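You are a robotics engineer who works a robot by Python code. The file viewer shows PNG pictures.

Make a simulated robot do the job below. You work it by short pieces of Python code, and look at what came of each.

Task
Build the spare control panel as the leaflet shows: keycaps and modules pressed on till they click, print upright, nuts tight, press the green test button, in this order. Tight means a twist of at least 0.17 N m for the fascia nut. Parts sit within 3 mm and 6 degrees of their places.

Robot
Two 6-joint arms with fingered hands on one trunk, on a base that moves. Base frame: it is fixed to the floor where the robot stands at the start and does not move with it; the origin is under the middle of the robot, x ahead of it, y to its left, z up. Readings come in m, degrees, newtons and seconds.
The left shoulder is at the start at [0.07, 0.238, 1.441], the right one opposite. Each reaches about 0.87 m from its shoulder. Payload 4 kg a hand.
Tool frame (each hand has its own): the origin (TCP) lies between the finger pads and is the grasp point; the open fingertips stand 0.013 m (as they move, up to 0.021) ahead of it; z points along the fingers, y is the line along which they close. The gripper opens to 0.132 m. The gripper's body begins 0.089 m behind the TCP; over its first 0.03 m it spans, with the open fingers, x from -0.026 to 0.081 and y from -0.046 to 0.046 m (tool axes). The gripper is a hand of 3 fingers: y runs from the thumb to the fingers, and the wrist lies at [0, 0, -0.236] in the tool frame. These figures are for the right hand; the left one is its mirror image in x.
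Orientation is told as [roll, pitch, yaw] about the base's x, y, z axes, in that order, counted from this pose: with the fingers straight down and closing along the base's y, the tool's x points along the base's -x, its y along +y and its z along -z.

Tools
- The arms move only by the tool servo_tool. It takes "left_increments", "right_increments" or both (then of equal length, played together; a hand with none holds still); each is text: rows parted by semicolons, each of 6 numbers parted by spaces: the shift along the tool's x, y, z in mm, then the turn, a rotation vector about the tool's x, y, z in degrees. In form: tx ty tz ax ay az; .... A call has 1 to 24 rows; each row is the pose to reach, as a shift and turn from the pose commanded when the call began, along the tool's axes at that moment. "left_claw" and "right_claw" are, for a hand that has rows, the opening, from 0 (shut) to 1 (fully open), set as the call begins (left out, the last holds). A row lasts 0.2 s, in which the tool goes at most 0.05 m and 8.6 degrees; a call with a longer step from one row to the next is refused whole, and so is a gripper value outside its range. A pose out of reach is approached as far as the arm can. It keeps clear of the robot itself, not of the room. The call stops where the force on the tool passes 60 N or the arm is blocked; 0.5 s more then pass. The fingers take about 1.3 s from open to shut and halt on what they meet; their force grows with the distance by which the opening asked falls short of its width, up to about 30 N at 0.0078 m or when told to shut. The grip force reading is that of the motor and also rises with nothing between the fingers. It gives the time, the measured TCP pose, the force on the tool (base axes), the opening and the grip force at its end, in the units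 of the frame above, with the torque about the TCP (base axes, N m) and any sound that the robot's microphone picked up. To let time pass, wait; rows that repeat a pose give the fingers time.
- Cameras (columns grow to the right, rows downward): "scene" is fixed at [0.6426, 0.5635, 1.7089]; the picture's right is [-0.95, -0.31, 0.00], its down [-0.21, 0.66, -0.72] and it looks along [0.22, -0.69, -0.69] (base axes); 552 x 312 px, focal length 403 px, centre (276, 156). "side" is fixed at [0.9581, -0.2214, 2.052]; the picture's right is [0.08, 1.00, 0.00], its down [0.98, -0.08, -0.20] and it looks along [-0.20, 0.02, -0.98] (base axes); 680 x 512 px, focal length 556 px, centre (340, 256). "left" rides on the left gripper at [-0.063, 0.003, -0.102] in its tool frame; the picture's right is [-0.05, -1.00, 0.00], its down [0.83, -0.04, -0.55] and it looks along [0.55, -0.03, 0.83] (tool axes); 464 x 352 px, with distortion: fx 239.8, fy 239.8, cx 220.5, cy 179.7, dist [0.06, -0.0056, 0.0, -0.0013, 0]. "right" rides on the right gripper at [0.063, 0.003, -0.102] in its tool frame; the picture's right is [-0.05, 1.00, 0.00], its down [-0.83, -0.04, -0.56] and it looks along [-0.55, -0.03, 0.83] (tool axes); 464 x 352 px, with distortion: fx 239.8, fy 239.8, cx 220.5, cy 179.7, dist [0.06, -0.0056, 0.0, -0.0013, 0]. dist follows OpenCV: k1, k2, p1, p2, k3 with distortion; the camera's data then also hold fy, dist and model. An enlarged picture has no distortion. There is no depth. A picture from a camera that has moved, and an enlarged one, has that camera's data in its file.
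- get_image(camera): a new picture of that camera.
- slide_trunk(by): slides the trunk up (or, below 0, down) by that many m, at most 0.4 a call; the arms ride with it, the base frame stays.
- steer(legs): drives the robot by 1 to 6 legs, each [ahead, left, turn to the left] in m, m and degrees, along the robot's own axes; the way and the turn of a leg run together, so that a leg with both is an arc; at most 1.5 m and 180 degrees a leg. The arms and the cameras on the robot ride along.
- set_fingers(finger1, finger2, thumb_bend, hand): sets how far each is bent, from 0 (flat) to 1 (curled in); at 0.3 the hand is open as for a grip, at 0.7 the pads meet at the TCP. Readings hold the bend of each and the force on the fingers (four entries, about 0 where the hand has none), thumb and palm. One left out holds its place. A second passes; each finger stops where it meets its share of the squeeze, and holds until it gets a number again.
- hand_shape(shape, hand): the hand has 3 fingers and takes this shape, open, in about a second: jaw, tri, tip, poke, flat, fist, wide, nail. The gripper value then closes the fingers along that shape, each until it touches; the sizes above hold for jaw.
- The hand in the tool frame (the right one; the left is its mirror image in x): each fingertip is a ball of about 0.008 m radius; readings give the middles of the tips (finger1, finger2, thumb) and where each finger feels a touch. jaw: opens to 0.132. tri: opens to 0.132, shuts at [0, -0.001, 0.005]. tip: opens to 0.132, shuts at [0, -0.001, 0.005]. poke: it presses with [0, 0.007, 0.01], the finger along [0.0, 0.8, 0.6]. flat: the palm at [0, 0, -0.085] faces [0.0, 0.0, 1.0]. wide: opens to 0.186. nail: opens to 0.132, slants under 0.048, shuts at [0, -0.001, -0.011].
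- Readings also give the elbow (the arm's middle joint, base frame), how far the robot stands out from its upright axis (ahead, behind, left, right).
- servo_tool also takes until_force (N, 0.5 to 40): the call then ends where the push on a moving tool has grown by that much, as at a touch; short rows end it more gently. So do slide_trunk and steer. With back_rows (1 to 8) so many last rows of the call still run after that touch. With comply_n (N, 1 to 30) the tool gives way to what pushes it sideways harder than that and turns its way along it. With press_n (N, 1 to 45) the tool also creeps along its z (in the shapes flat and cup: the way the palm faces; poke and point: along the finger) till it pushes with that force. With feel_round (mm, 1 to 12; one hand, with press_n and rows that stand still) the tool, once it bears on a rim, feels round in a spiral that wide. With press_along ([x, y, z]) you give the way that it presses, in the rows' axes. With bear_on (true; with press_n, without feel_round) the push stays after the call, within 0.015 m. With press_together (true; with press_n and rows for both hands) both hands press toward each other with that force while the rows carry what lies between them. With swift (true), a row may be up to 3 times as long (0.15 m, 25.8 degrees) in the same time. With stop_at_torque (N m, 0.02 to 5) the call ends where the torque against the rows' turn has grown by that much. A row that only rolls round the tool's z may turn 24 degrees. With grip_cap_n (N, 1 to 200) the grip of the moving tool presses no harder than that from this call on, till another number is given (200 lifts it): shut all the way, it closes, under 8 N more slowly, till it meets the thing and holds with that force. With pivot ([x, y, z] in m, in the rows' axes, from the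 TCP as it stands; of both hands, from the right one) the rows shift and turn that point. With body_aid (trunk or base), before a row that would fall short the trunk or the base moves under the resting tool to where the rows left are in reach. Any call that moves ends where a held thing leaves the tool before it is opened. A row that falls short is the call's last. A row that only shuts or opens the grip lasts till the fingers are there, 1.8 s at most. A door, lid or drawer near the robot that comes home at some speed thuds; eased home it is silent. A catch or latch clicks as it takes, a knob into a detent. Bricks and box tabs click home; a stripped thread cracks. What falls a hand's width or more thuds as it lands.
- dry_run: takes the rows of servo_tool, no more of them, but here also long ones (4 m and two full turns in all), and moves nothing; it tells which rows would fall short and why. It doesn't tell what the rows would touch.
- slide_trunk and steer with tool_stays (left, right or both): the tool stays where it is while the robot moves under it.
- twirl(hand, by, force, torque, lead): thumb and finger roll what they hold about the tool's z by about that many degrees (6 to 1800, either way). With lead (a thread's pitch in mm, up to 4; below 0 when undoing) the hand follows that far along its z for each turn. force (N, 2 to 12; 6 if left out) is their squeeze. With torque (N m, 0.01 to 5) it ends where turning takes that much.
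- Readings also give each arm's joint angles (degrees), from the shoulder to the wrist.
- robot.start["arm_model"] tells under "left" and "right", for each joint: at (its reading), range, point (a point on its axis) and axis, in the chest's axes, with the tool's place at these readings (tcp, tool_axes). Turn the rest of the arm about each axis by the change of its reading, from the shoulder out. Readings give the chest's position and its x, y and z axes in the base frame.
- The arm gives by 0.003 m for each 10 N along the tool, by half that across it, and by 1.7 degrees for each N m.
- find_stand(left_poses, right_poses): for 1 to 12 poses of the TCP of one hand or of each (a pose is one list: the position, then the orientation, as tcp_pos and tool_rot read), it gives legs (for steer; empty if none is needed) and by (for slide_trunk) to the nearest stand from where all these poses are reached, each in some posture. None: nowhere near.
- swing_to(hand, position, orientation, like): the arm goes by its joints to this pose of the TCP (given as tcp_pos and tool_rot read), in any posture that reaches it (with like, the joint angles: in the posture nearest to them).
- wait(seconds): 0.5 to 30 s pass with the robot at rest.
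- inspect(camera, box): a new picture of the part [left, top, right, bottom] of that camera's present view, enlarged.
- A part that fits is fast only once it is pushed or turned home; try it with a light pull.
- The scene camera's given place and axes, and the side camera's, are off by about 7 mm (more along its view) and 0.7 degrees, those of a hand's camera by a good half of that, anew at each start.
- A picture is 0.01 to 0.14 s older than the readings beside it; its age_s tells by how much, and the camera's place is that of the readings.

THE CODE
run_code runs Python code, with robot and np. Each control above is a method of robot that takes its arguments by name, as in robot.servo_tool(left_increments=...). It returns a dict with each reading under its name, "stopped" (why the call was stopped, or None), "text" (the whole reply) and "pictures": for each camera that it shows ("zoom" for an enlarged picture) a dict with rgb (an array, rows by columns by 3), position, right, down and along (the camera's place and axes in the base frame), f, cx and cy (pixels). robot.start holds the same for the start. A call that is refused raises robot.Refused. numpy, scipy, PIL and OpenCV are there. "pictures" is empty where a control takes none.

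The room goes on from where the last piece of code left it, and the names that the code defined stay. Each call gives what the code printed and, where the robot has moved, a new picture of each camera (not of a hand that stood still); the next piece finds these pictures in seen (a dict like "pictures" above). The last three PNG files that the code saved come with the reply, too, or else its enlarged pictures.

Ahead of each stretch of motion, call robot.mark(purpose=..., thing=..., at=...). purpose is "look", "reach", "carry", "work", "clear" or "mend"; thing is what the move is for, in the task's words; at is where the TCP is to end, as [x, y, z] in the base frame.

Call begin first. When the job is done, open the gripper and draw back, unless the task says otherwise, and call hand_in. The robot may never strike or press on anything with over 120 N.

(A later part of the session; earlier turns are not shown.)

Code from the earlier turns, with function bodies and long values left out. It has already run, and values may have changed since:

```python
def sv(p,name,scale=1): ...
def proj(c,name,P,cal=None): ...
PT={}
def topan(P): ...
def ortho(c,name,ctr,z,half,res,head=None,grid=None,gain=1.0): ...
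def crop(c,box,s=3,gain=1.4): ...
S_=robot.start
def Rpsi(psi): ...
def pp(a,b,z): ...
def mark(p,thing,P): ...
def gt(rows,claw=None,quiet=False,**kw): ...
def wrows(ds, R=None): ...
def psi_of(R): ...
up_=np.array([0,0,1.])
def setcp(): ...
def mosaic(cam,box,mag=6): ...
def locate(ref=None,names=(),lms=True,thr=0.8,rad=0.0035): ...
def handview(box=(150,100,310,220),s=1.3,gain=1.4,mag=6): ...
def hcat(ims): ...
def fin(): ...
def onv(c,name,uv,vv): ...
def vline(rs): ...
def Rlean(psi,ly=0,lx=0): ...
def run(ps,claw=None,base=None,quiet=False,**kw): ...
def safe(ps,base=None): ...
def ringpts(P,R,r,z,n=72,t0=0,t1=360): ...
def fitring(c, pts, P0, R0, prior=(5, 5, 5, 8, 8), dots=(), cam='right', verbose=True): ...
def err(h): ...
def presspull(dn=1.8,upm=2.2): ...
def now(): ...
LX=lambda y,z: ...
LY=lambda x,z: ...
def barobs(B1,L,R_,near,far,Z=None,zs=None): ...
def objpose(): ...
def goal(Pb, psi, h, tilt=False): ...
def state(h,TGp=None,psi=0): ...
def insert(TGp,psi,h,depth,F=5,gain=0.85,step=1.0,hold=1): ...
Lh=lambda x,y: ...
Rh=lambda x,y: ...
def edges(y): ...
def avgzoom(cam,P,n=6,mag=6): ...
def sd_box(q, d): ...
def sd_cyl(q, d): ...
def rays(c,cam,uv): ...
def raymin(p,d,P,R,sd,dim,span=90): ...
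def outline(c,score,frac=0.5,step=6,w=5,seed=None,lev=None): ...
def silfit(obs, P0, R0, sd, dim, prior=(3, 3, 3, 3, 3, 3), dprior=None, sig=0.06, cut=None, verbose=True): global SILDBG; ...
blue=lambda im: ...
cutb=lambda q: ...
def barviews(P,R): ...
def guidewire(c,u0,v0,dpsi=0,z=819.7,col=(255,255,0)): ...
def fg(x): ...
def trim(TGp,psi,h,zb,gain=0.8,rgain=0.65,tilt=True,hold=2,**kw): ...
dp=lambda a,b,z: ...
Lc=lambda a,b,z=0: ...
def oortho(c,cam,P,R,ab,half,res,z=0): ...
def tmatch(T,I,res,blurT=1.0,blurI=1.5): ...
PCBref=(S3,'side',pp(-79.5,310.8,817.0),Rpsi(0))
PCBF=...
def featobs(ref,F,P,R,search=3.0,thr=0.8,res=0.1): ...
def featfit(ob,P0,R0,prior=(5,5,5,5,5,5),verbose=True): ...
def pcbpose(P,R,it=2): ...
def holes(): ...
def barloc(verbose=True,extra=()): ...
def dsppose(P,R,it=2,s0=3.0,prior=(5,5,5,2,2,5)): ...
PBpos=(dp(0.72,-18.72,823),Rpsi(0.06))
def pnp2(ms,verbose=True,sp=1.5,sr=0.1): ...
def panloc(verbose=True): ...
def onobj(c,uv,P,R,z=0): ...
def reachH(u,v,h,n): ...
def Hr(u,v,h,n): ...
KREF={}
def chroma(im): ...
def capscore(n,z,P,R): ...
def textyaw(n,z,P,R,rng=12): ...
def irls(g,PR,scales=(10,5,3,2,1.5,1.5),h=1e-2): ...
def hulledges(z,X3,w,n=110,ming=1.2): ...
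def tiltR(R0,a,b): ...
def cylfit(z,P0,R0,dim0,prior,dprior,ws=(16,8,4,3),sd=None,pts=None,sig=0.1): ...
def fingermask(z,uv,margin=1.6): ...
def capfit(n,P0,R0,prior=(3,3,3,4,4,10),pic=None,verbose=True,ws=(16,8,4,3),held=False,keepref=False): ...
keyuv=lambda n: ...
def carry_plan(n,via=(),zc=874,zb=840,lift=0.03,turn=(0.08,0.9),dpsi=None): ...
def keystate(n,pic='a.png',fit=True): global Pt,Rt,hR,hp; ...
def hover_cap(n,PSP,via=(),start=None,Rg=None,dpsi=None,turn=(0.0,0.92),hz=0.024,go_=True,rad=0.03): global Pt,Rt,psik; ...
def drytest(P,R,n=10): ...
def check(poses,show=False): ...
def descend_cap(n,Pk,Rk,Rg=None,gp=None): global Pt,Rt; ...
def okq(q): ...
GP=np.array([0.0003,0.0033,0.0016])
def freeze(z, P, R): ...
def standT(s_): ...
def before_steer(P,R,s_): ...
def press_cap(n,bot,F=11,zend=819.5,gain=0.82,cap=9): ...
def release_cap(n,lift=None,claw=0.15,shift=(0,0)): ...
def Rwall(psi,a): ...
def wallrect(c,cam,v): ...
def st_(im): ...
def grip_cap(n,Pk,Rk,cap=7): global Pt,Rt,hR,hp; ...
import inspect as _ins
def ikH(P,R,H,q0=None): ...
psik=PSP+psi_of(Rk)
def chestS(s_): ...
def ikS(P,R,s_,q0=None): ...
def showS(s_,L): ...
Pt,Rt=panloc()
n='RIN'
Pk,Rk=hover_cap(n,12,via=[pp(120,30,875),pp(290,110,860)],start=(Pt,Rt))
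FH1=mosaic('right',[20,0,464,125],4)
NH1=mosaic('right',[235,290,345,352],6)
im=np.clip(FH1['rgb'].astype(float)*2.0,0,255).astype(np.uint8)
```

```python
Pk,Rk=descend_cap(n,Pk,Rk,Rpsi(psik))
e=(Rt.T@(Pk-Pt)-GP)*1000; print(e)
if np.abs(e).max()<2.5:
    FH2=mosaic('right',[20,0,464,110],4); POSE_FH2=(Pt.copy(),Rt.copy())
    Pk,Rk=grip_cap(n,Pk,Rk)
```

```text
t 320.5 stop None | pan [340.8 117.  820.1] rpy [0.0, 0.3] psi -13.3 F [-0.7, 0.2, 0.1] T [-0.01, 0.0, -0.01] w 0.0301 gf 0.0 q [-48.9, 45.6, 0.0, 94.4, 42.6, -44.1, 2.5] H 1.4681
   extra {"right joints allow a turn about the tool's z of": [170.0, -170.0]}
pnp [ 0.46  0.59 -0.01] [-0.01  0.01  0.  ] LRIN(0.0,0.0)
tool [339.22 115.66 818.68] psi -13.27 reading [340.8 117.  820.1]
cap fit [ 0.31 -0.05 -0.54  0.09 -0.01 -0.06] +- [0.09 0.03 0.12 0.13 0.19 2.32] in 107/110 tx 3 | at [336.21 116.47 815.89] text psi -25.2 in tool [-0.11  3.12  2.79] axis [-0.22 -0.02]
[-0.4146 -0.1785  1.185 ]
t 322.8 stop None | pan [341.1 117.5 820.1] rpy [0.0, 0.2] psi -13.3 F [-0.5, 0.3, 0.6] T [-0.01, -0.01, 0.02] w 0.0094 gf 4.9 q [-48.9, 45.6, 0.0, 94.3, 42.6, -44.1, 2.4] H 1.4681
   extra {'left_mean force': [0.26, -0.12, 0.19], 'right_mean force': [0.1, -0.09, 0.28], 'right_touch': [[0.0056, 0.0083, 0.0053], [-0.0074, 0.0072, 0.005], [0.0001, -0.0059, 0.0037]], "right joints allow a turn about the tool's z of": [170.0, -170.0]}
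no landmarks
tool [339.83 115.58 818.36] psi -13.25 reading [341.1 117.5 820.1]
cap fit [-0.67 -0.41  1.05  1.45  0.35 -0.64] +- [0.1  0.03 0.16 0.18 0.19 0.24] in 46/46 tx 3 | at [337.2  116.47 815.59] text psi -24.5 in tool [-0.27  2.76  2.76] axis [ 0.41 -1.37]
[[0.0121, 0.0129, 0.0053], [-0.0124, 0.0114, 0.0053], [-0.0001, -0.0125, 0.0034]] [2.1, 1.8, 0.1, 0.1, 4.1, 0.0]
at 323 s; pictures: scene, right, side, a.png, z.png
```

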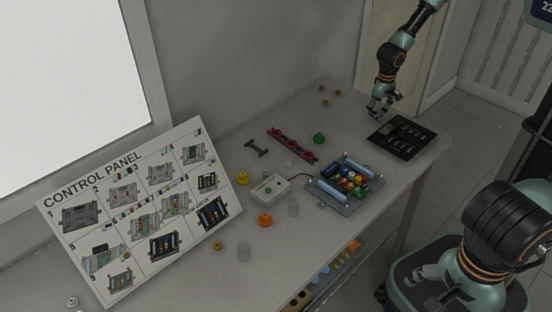

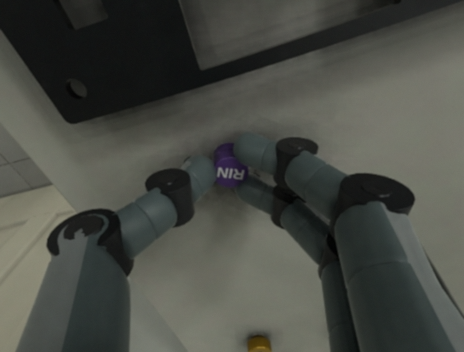

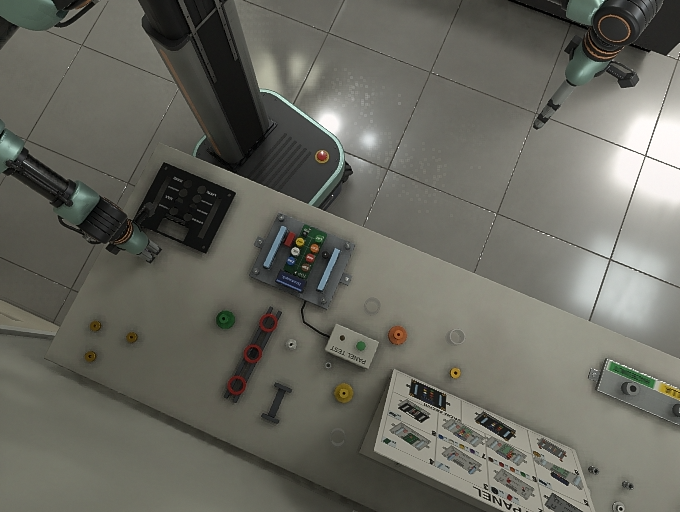

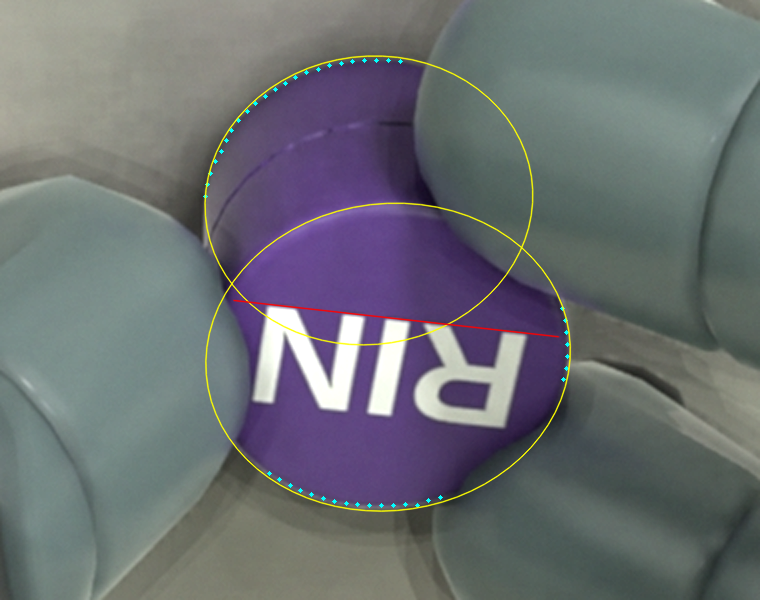

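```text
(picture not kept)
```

```python
r=gt(wrows([(0,0,-1.2),(0,0,-2.4),(0,0,-3.6),(0,0,-4.6)],Rt),until_force=7)
Pt,Rt=locate(lms=False); Pk,Rk=capfit(n,*objpose(),prior=(2,2,1.5,3,3,5),pic='a.png',held=True); hp=Rt.T@(Pk-Pt); hR=Rt.T@Rk
print(S_['right_fingertips'],S_['right_finger forces'])
```

```text
t 324.3 stop stopped in row 4 (right hand): the force on the tool changed by as much as was asked; the commanded pose now lies on the row's line, as far along as the tool got | pan [341.2 116.8 816.5] rpy [0.0, 0.2] psi -13.3 F [0.2, 0.0, 2.8] T [0.01, -0.01, 0.02] w 0.0097 gf 6.8 q [-48.7, 45.3, 0.0, 94.0, 42.6, -44.1, 2.0] H 1.4681
   extra {'right_touch': [[0.0076, 0.0083, 0.0052], [-0.007, 0.0074, 0.0049], [0.0011, -0.0062, 0.0047]], "right joints allow a turn about the tool's z of": [170.0, -170.0], 'stopped in row 4 (right hand)': "the force on the tool changed by as much as was asked; the commanded pose now lies on the row's line, as far along as the tool got"}
no landmarks
tool [339.03 116.25 817.15] psi -13.21 reading [341.2 116.8 816.5]
cap fit [-0.01  0.05 -1.22 -1.16 -0.49 -0.4 ] +- [0.12 0.03 0.19 0.22 0.23 0.25] in 35/35 tx 3 | at [336.34 117.19 815.61] text psi -24.1 in tool [-0.3   2.84  1.54] axis [-0.3  -0.33]
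[[0.0114, 0.0103, 0.0049], [-0.0124, 0.0114, 0.0053], [-0.0001, -0.0125, 0.0034]] [3.6, 3.5, 0.0, 0.0, 5.9, 0.0]
at 324 s; pictures: scene, side, a.png, z.png
```

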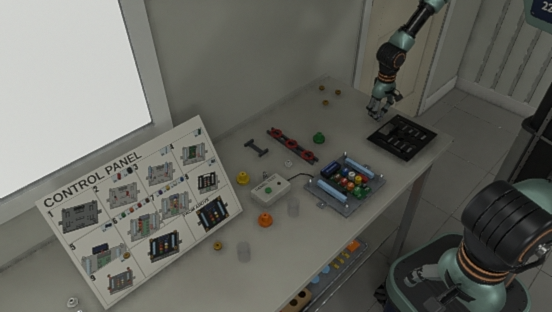

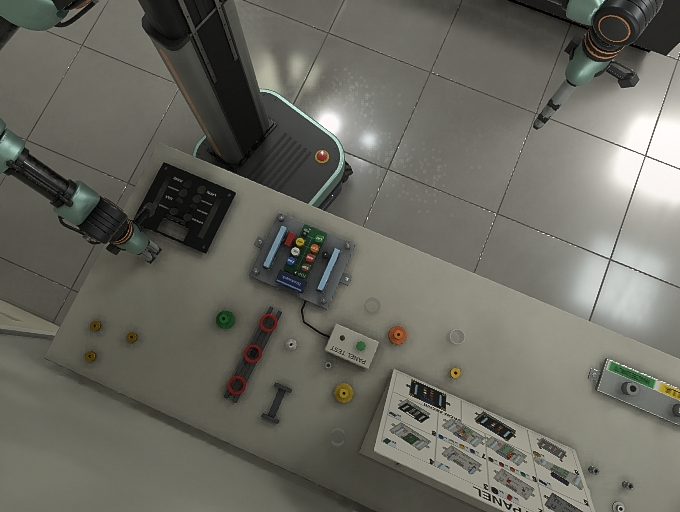

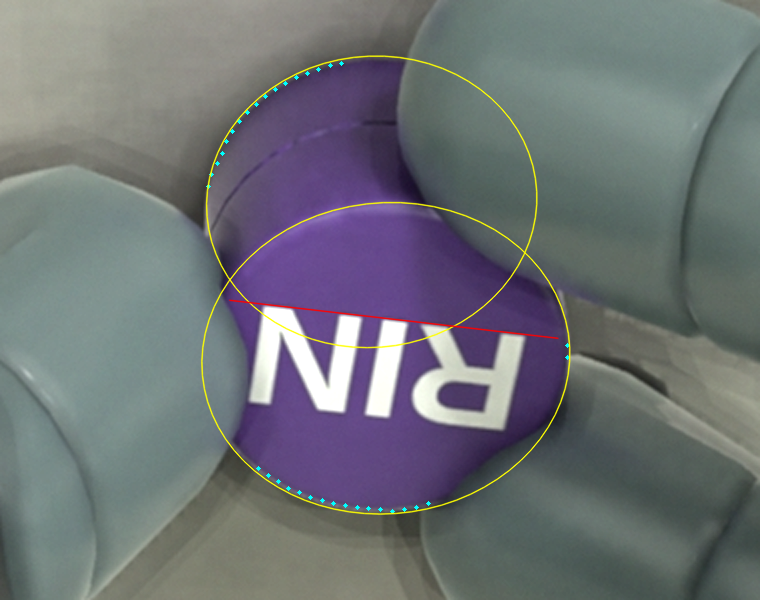

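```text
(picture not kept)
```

```python
ps=carry_plan(n,via=[pp(290,100,862)],zc=877,zb=841)
if safe(ps):
    mark('carry','keycap RIN',ps[-1][0]); r=run(ps); bot=keystate(n)
```

```text
[(337, 116, 837), (307, 105, 857), (271, 89, 863), (237, 69, 865), (203, 50, 867), (168, 30, 869), (134, 10, 871), (100, -10, 873), (65, -29, 875), (31, -49, 875), (21, -55, 863), (21, -55, 859), (21, -55, 859)]
rows 13 ik err 0.0001 qmin [-51.  -2.   0.  89.  -2. -89. -26.] qmax [ -4.  51.   0. 107.  43. -44.   9.] qend [ -4.  -2.   0.  89.  -2. -86. -26.]
t 327.7 stop None | pan [ 23.4 -52.6 857.1] rpy [0.2, 0.3] psi 10.6 F [0.2, 0.8, 0.2] T [-0.02, 0.01, -0.01] w 0.0077 gf 4.8 q [-4.6, -1.8, 0.0, 90.5, -1.4, -85.7, -25.7] H 1.4677
   extra {'right_touch': [[0.0057, 0.0081, 0.0061], [-0.0074, 0.0077, 0.0065], [0.0001, -0.0055, 0.0038]], "right joints allow a turn about the tool's z of": [190.0, -140.0]}
pnp [-1.77 -0.02 -0.8 ] [-0.07  0.17 -0.41] n 3 med 0.216 out 1 tool [ 23.18 -52.49 855.92] psi 11.10
cap fit [ 0.53 -0.16  0.35  1.06 -2.87 -0.15] +- [0.12 0.04 0.19 0.23 0.21 0.27] in 40/40 tx 3 | at [ 20.49 -53.27 854.04] text psi 0.3 in tool [0.24 2.77 1.89] axis [-2.91 -1.91]
bottom [ 20.79 -52.41 838.07] rot [ 1.08 -3.07 -0.35] off [2.36 2.49]
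at 328 s; pictures: scene, right, side, a.png, z.png
```

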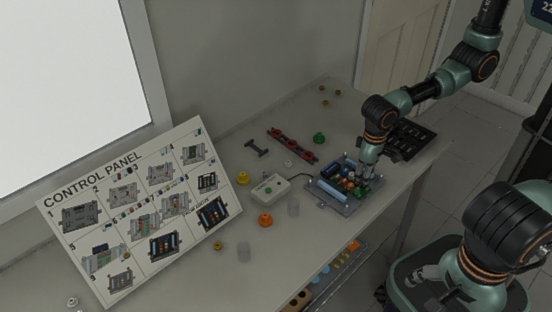

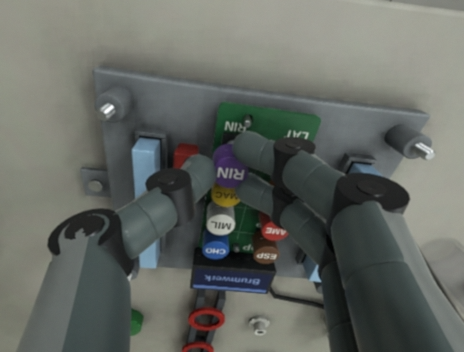

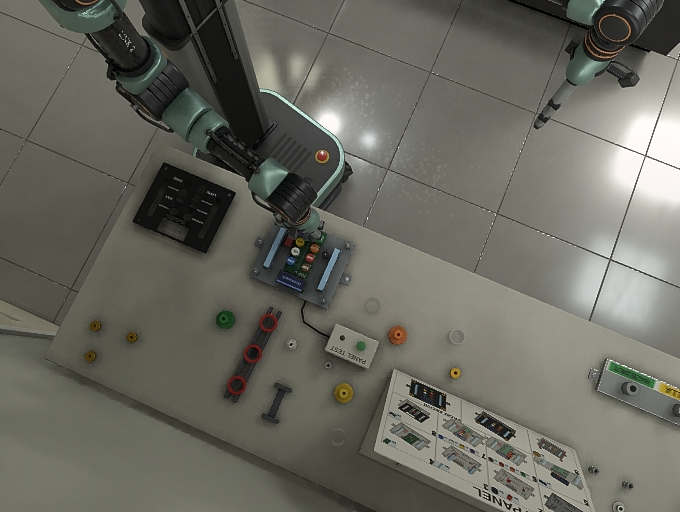

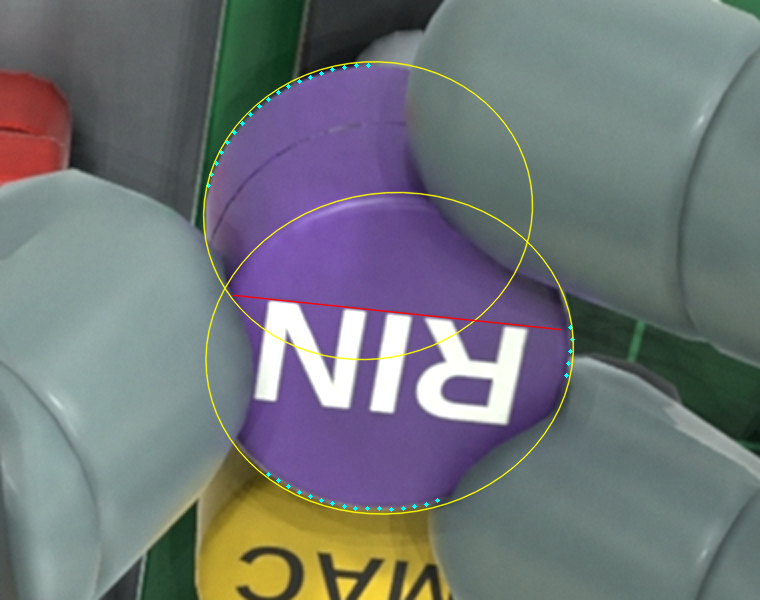

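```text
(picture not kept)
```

```python
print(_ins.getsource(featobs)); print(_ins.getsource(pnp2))
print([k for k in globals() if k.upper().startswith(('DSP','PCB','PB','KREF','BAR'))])
print(len(PCBF)); print(np.round(np.array([f if not isinstance(f,(tuple,list)) else f[0] for f in PCBF])*1000,1) if True else '')
sv(handview((170,90,340,300),0.8,1.3),'a.png')
```

```text
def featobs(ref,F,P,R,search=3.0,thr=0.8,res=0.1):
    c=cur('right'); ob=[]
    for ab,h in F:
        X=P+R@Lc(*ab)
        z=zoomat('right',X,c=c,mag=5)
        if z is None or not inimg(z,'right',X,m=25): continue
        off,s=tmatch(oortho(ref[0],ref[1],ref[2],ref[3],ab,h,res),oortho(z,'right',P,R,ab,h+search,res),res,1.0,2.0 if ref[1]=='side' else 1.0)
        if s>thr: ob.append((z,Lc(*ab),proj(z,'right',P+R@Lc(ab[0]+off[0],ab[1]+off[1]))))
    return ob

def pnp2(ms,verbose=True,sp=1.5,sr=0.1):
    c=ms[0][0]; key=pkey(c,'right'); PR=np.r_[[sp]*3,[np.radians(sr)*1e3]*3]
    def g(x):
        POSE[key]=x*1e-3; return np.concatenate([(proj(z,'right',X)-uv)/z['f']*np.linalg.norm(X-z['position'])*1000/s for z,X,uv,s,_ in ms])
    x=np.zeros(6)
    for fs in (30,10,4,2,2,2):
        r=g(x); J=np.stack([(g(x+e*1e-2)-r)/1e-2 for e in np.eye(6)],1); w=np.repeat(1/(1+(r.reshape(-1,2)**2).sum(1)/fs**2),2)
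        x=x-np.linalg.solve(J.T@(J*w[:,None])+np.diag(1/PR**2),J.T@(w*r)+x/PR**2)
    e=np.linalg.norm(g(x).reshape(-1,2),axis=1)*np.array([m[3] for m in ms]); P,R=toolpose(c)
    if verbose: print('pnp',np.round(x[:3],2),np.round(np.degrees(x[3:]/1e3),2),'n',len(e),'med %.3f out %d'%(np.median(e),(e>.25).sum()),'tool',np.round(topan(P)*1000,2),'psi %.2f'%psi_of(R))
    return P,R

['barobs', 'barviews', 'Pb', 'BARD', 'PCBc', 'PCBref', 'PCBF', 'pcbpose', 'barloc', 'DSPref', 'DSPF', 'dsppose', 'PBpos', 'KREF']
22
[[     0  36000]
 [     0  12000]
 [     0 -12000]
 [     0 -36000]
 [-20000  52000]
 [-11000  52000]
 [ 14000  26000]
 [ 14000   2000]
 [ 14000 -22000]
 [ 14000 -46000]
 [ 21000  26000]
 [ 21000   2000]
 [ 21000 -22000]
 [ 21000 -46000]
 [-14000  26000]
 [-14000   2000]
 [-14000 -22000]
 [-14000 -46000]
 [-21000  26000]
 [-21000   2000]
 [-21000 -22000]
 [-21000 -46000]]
at 328 s; pictures: a.png
```

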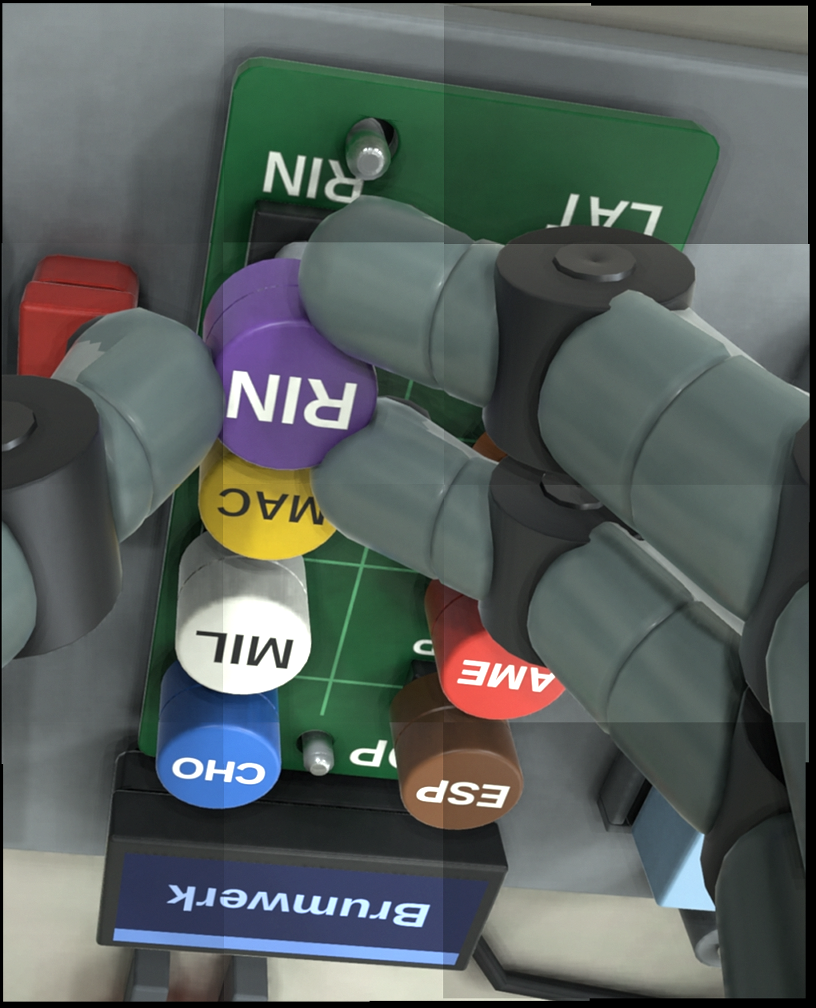

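```python
c=setcp()
F2=[((0,36),PCBF[0][1]),((0,12),PCBF[1][1]),((22,-46),2.6),((19,-46),2.4),((-21,-47.5),2.0),((-14,-47.5),2.0),((-10,52),3.0),((0,-12),1.5)]
print(PCBF[0],PCBF[6])
for sr in (3.5,1.0,0.6):
    ob=featobs(PCBref,F2,*PBpos,search=sr,thr=0.8)
    print([np.round(m[:2]*1000) for z,m,uv in ob])
    P,R=pnp2([(z,PBpos[0]+PBpos[1]@m,uv,0.05,'') for z,m,uv in ob])
    print([np.round(np.linalg.norm(proj(z,'right',PBpos[0]+PBpos[1]@m)-uv)/z['f']*140,2) for z,m,uv in ob])
fin(); Pt,Rt=P,R
Pq,Rq=capfit(n,*objpose(),prior=(1,1,0.5,2,2,5),held=True,pic='b.png',ws=(8,4,3)); hp=Rt.T@(Pq-Pt); hR=Rt.T@Rq
bot=state(16,keyuv(n),0)
```

```text
((0, 36), 3.5) ((14, 26), 3.0)
[array([-36.,   0.]), array([-12.,   0.]), array([ 46., -22.]), array([ 46., -19.]), array([48., 21.]), array([48., 14.]), array([-52.,  10.])]
pnp [-1.98  0.25 -0.93] [-0.02  0.27 -0.62] n 7 med 0.055 out 0 tool [ 23.2  -52.43 856.11] psi 11.32
[np.float64(0.01), np.float64(0.03), np.float64(0.08), np.float64(0.11), np.float64(0.05), np.float64(0.08), np.float64(0.04)]
[array([-36.,   0.]), array([-12.,   0.]), array([ 46., -22.]), array([ 46., -19.]), array([48., 21.]), array([48., 14.]), array([-52.,  10.])]
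pnp [-1.98  0.25 -0.89] [-0.02  0.27 -0.62] n 7 med 0.063 out 0 tool [ 23.19 -52.42 856.08] psi 11.32
[np.float64(0.01), np.float64(0.02), np.float64(0.07), np.float64(0.09), np.float64(0.05), np.float64(0.07), np.float64(0.04)]
[array([-36.,   0.]), array([-12.,   0.]), array([ 46., -22.]), array([ 46., -19.]), array([48., 21.]), array([48., 14.]), array([-52.,  10.])]
pnp [-1.98  0.26 -0.91] [-0.01  0.27 -0.61] n 7 med 0.062 out 0 tool [ 23.19 -52.43 856.1 ] psi 11.32
[np.float64(0.01), np.float64(0.02), np.float64(0.08), np.float64(0.09), np.float64(0.05), np.float64(0.07), np.float64(0.04)]
cap fit [ 0.03 -0.   -0.05  0.02 -0.09 -0.03] +- [0.11 0.04 0.2  0.24 0.21 0.26] in 40/40 tx 3 | at [ 20.52 -53.25 854.27] text psi 0.6 in tool [0.27 2.78 1.84] axis [-3.   -1.94]
bottom [ 20.83 -52.38 838.3 ] rot [ 1.13 -3.12 -0.61] off [2.4  2.52]
at 328 s; pictures: b.png, z.png
```

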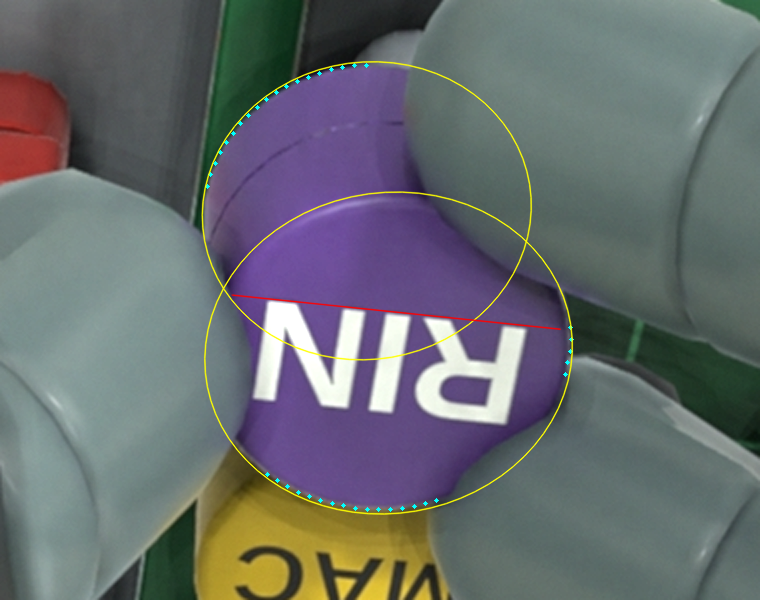

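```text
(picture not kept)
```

```python
PCBF0=list(PCBF); PCBF=F2[:7]+[f for f in PCBF0 if f[0] in [(14,-46),(21,-46),(-14,-46),(-21,-46),(0,-12),(0,-36)]]
mark('carry','keycap RIN',Pt-up_*0.002)
r=trim(keyuv(n),0,16,836.2,gain=0.85,hold=1)
bot=keystate(n)
print(S_['right_fingertips'],S_['right_finger forces'])
```

```text
t 328.3 stop None | pan [ 22.3 -53.8 855.5] rpy [1.0, 1.9] psi 10.3 F [0.2, 0.2, -0.7] T [-0.02, 0.0, -0.01] w 0.0077 gf 5.3 q [-4.2, -0.9, 0.0, 90.0, 1.3, -85.6, -25.5] H 1.4677
   extra {'right_touch': [[0.0072, 0.0081, 0.0066], [-0.0069, 0.0081, 0.006], [-0.0001, -0.0056, 0.0047]], "right joints allow a turn about the tool's z of": [190.0, -140.0]}
pnp [-1.13  1.07 -0.14] [-0.04  0.31 -0.47] n 7 med 0.042 out 0 tool [ 20.82 -54.13 855.39] psi 10.87
cap fit [ 0.08 -0.01 -0.09  0.15 -0.36 -0.06] +- [0.11 0.04 0.2  0.24 0.21 0.27] in 41/41 tx 3 | at [ 18.13 -55.07 853.7 ] text psi 0.2 in tool [0.35 2.79 1.75] axis [-3.32 -2.16]
bottom [ 18.39 -54.64 837.71] rot [ 0.91 -1.52 -0.25] off [-0.04  0.26]
[[0.0118, 0.0114, 0.0053], [-0.0124, 0.0114, 0.0053], [-0.0001, -0.0125, 0.0034]] [2.6, 2.8, 0.1, 0.0, 3.9, 0.0]
at 328 s; pictures: scene, right, side, a.png, z.png
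```

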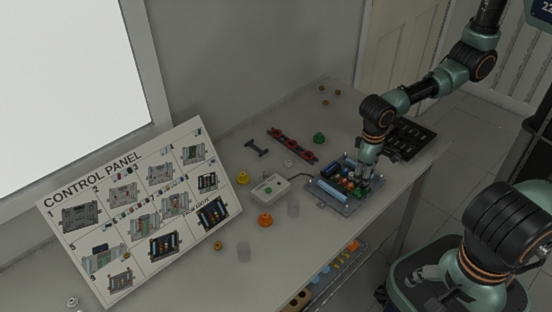

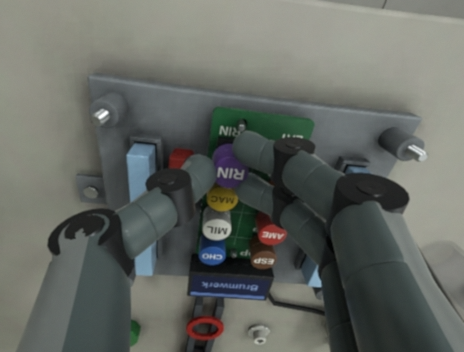

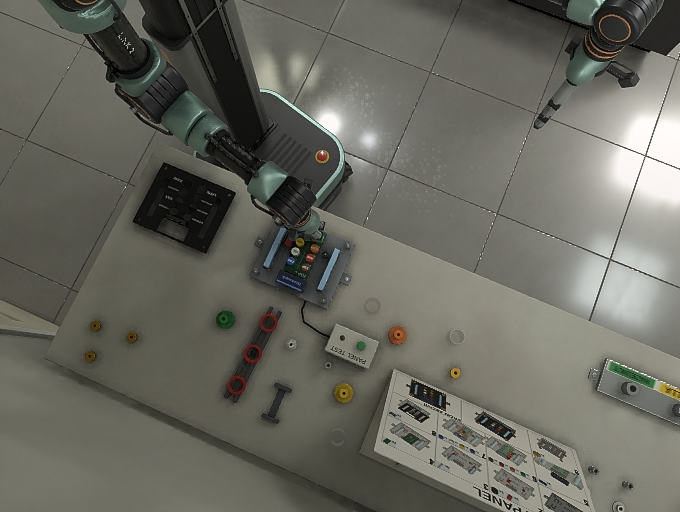

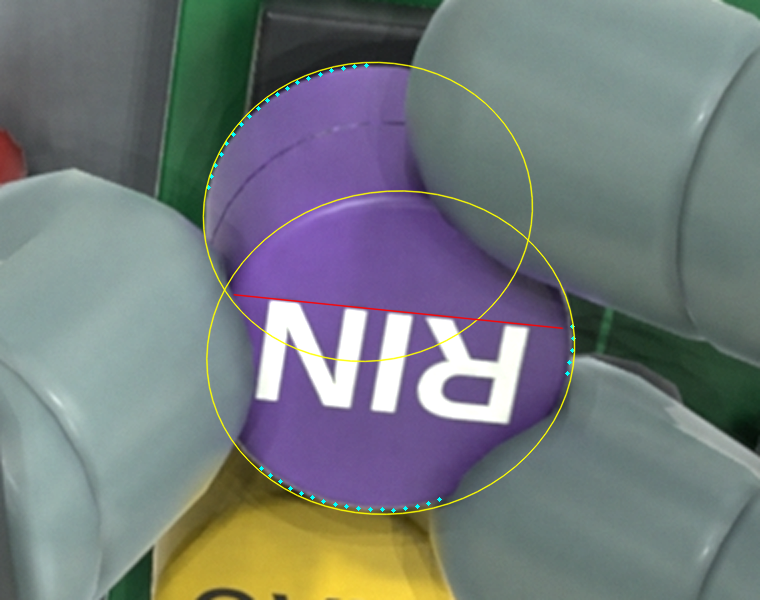

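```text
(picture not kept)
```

```python
T=keyuv(n); e=(T-bot[:2])*0.8; z0=bot[2]
zs=[836,834.5,833,831.5,829.8,828]+list(np.arange(826.8,819.49,-1.2))
mark('work','keycap RIN',Pt-up_*(z0-826)/1000)
r=gt(wrows([(e[0],e[1],z-z0) for z in zs],Rt),until_force=11,claw=0,grip_cap_n=9)
print(r.get('heard'))
bot=keystate(n)
```

```text
t 331.5 stop stopped in row 13 (right hand): the force on the tool changed by as much as was asked; the commanded pose now lies on the row's line, as far along as the tool got | pan [ 21.8 -54.9 844.4] rpy [1.1, 1.9] psi 10.4 F [-0.9, -2.8, 2.9] T [-0.01, -0.02, 0.03] w 0.0087 gf 9.0 q [-3.8, -0.9, 0.0, 87.5, 1.3, -83.3, -25.7] H 1.4676
   extra {'right_touch': [[0.0072, 0.0068, 0.0056], [-0.0073, 0.0078, 0.0051], [-0.0005, -0.0072, 0.0034]], "right joints allow a turn about the tool's z of": [190.0, -140.0], 'heard': 'snap', 'stopped in row 13 (right hand)': "the force on the tool changed by as much as was asked; the commanded pose now lies on the row's line, as far along as the tool got"}
snap
pnp [-1.48 -0.13 -0.36] [ 0.03  0.   -0.03] n 6 med 0.023 out 0 tool [ 20.83 -54.54 843.57] psi 10.46
cap fit [-0.48 -0.29 -0.86  0.06  0.71 -0.63] +- [0.11 0.04 0.21 0.28 0.26 0.27] in 33/33 tx 3 | at [ 18.41 -55.   842.76] text psi 0.4 in tool [-0.01  2.45  0.86] axis [-2.61 -2.09]
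bottom [ 18.63 -54.75 826.77] rot [ 0.79 -0.9  -0.45] off [0.2  0.15]
at 332 s; pictures: scene, right, side, a.png, z.png
```

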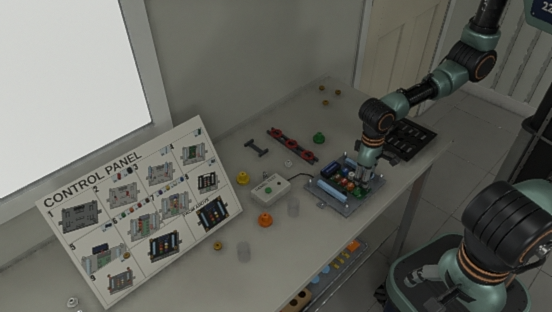

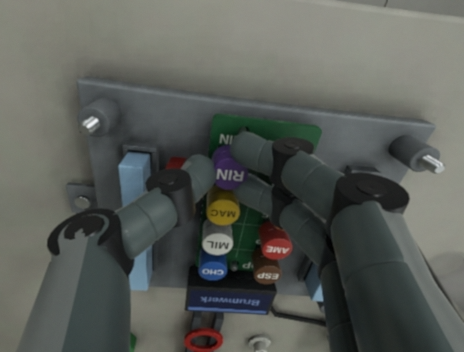

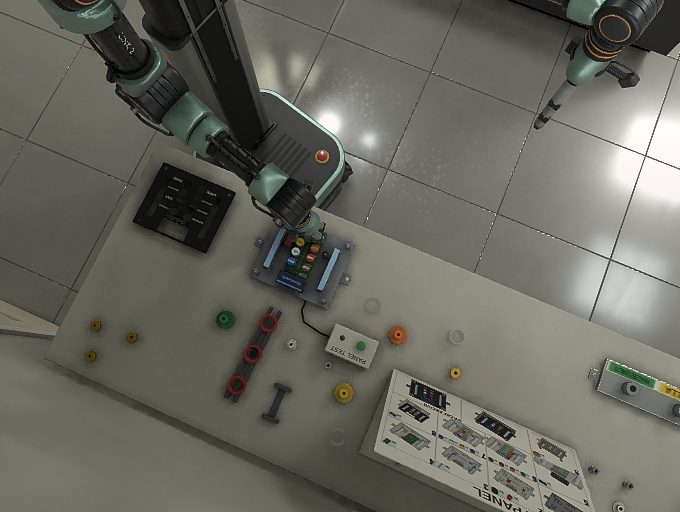

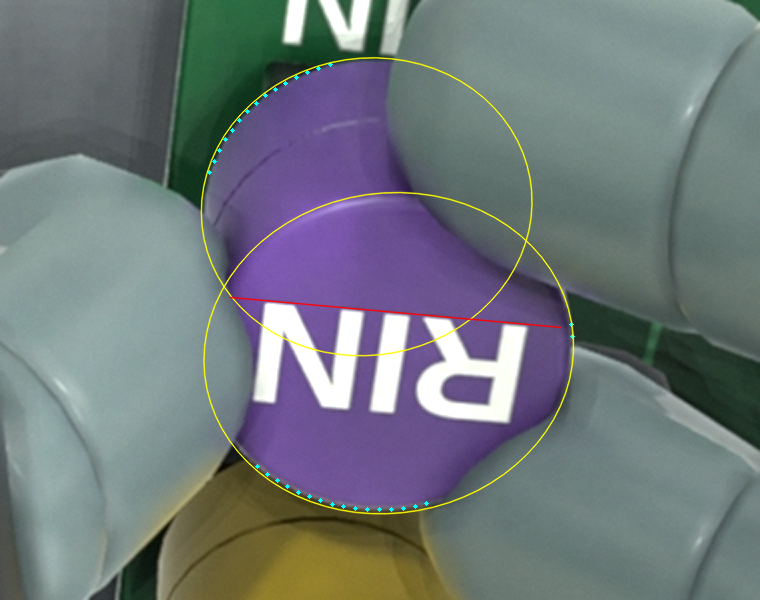

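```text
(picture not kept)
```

```python
r=release_cap(n,lift=[8,20,32])
Pt,Rt=panloc()
zf=mosaic('side',[125,150,245,265],6)
sv(np.clip(zf['rgb'].astype(float)*2.2,0,255).astype(np.uint8),'a.png',1.3)
zl=mosaic('scene',[90,185,240,305],6)
sv(np.clip(zl['rgb'].astype(float)*1.5,0,255).astype(np.uint8),'b.png',1.3)
zs_=mosaic('scene',[360,105,445,170],6)
sv(np.clip(zs_['rgb'].astype(float)*2.5,0,255).astype(np.uint8),'c.png',1.8)
```

```text
t 333.0 stop None | pan [ 22.1 -54.  874.1] rpy [1.1, 1.9] psi 10.4 F [0.4, -0.2, -0.8] T [0.01, 0.02, -0.04] w 0.019 gf 0.2 q [-4.9, -0.8, 0.0, 94.1, 1.5, -88.8, -25.5] H 1.4677
   extra {"right joints allow a turn about the tool's z of": [190.0, -140.0]}
pnp [-0.2   0.48 -1.66] [-0.03 -0.08  0.05] n 12 med 0.022 out 0 tool [ 21.72 -53.78 874.25] psi 10.30
at 333 s; pictures: scene, right, side, a.png, b.png, c.png
```

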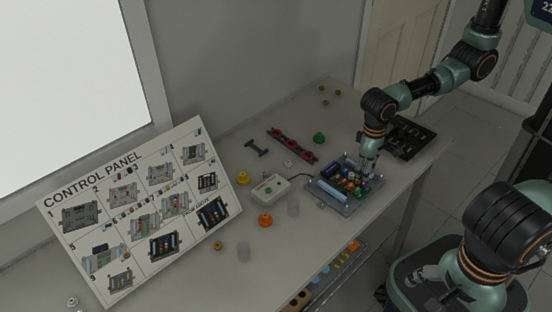

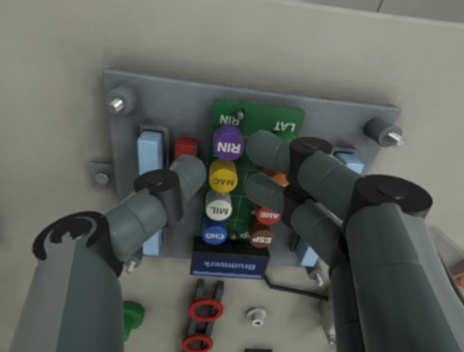

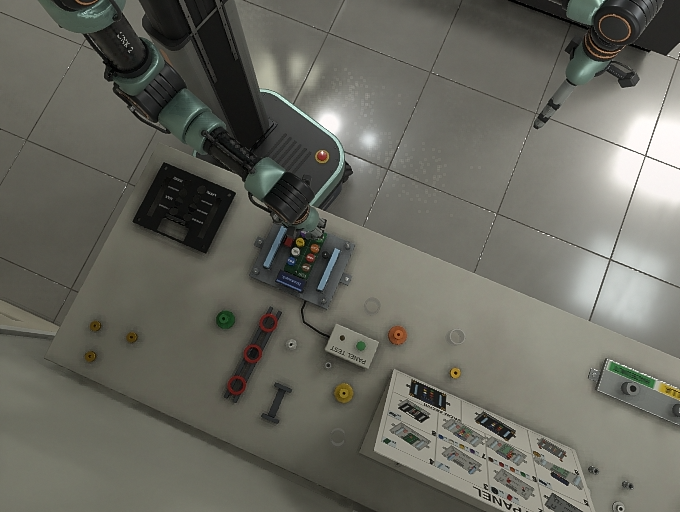

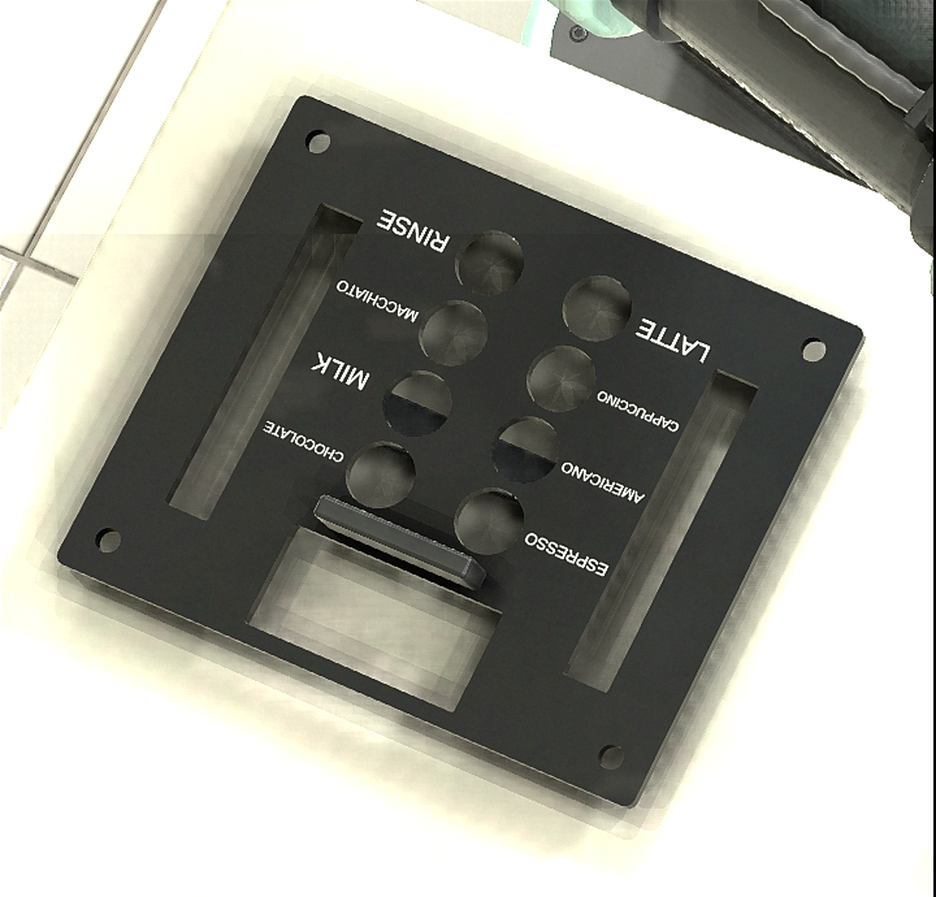

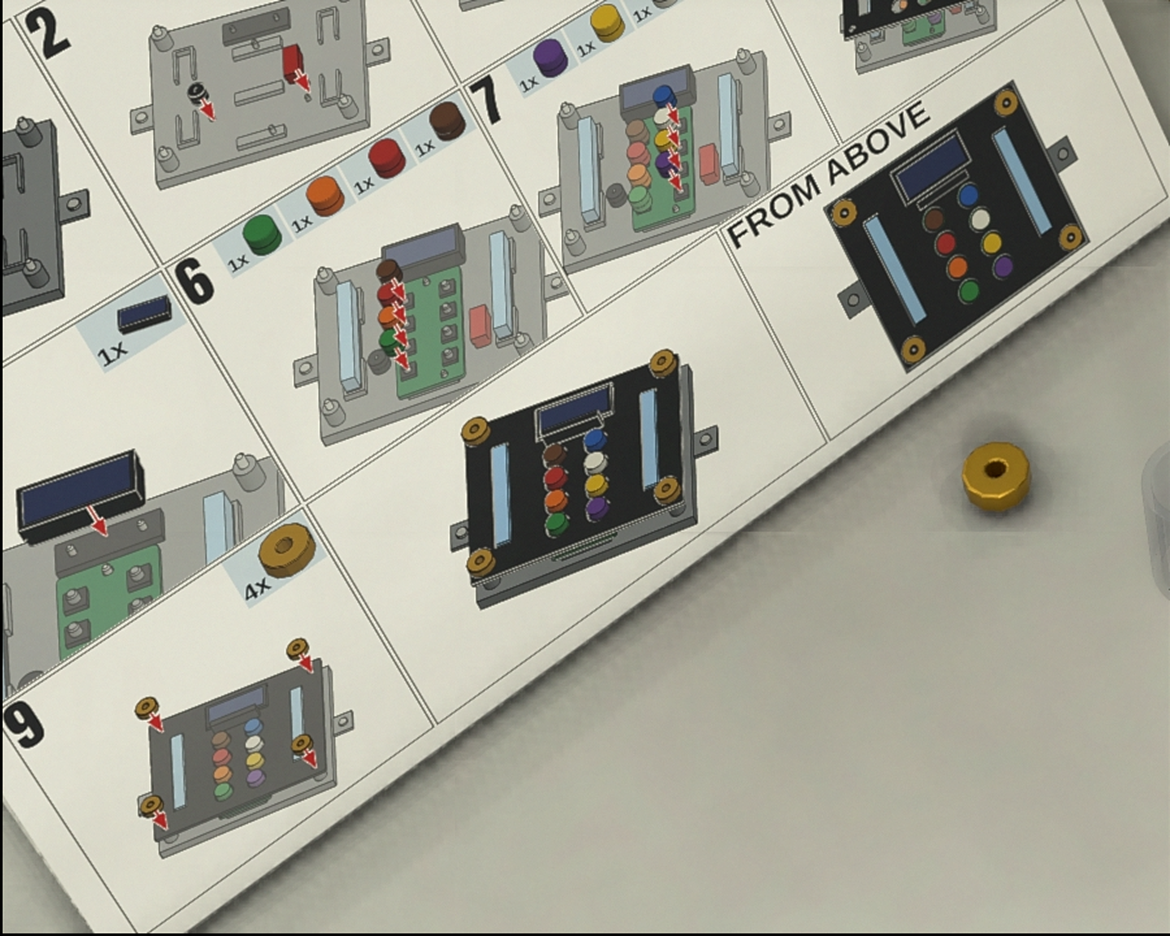

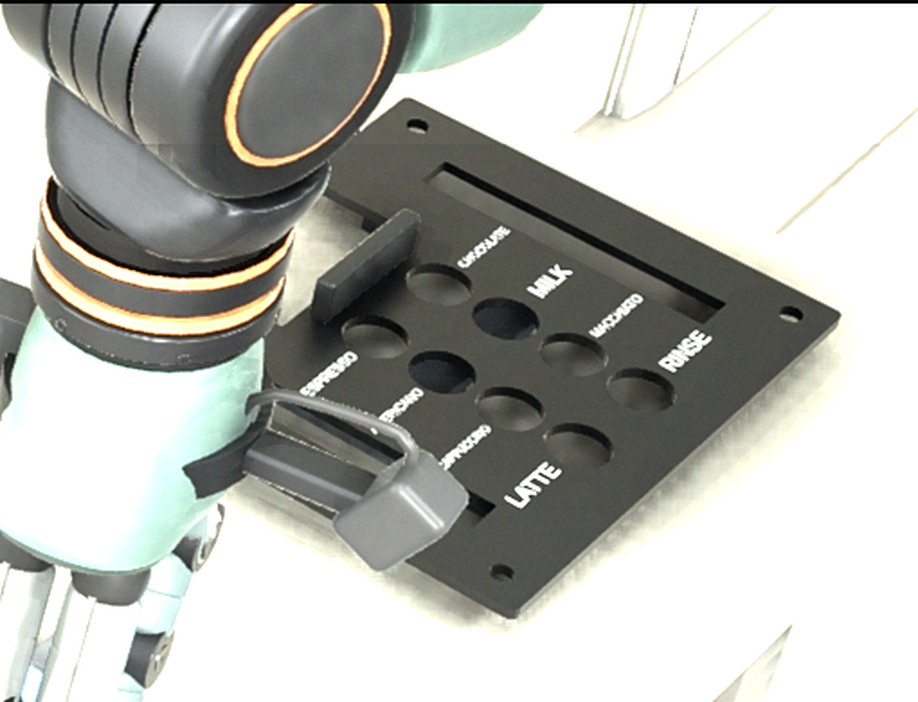

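```python
print([(k,np.round(topan(PT[k])*1000,1)) for k in PT if k in ('Llatte','Lrinse','Lmilk','Lesp','Lchoc')])
```

```text
[('Llatte', array([259.3, -60.6, 816.6])), ('Lrinse', array([346.9, -60.7, 816.4])), ('Lmilk', array([347. , -12.4, 816.4])), ('Lesp', array([259.4,  11.8, 816.6])), ('Lchoc', array([347.1,  11.7, 816.3]))]
at 333 s; pictures: none, as the robot has not moved
```

```python
ZF=zf; ZFs=zs_
ctr=pp(303,-5,816.5)
a=ortho(ZF,'side',ctr,0.8165,(0.105,0.09),0.0002,grid=0.01,gain=2.4); sv(a,'a.png')
c2=pp(303,31,816.5)
L_=[]
for z in (0.8165,0.8305,0.8335,0.8365):
    L_.append(np.hstack([ortho(ZF,'side',c2,z,(0.035,0.018),0.000125,grid=0.01,gain=3),ortho(ZFs,'scene',c2,z,(0.035,0.018),0.000125,grid=0.01,gain=3)]))
sv(np.vstack(L_),'b.png')
```

```text
at 333 s; pictures: a.png, b.png
```

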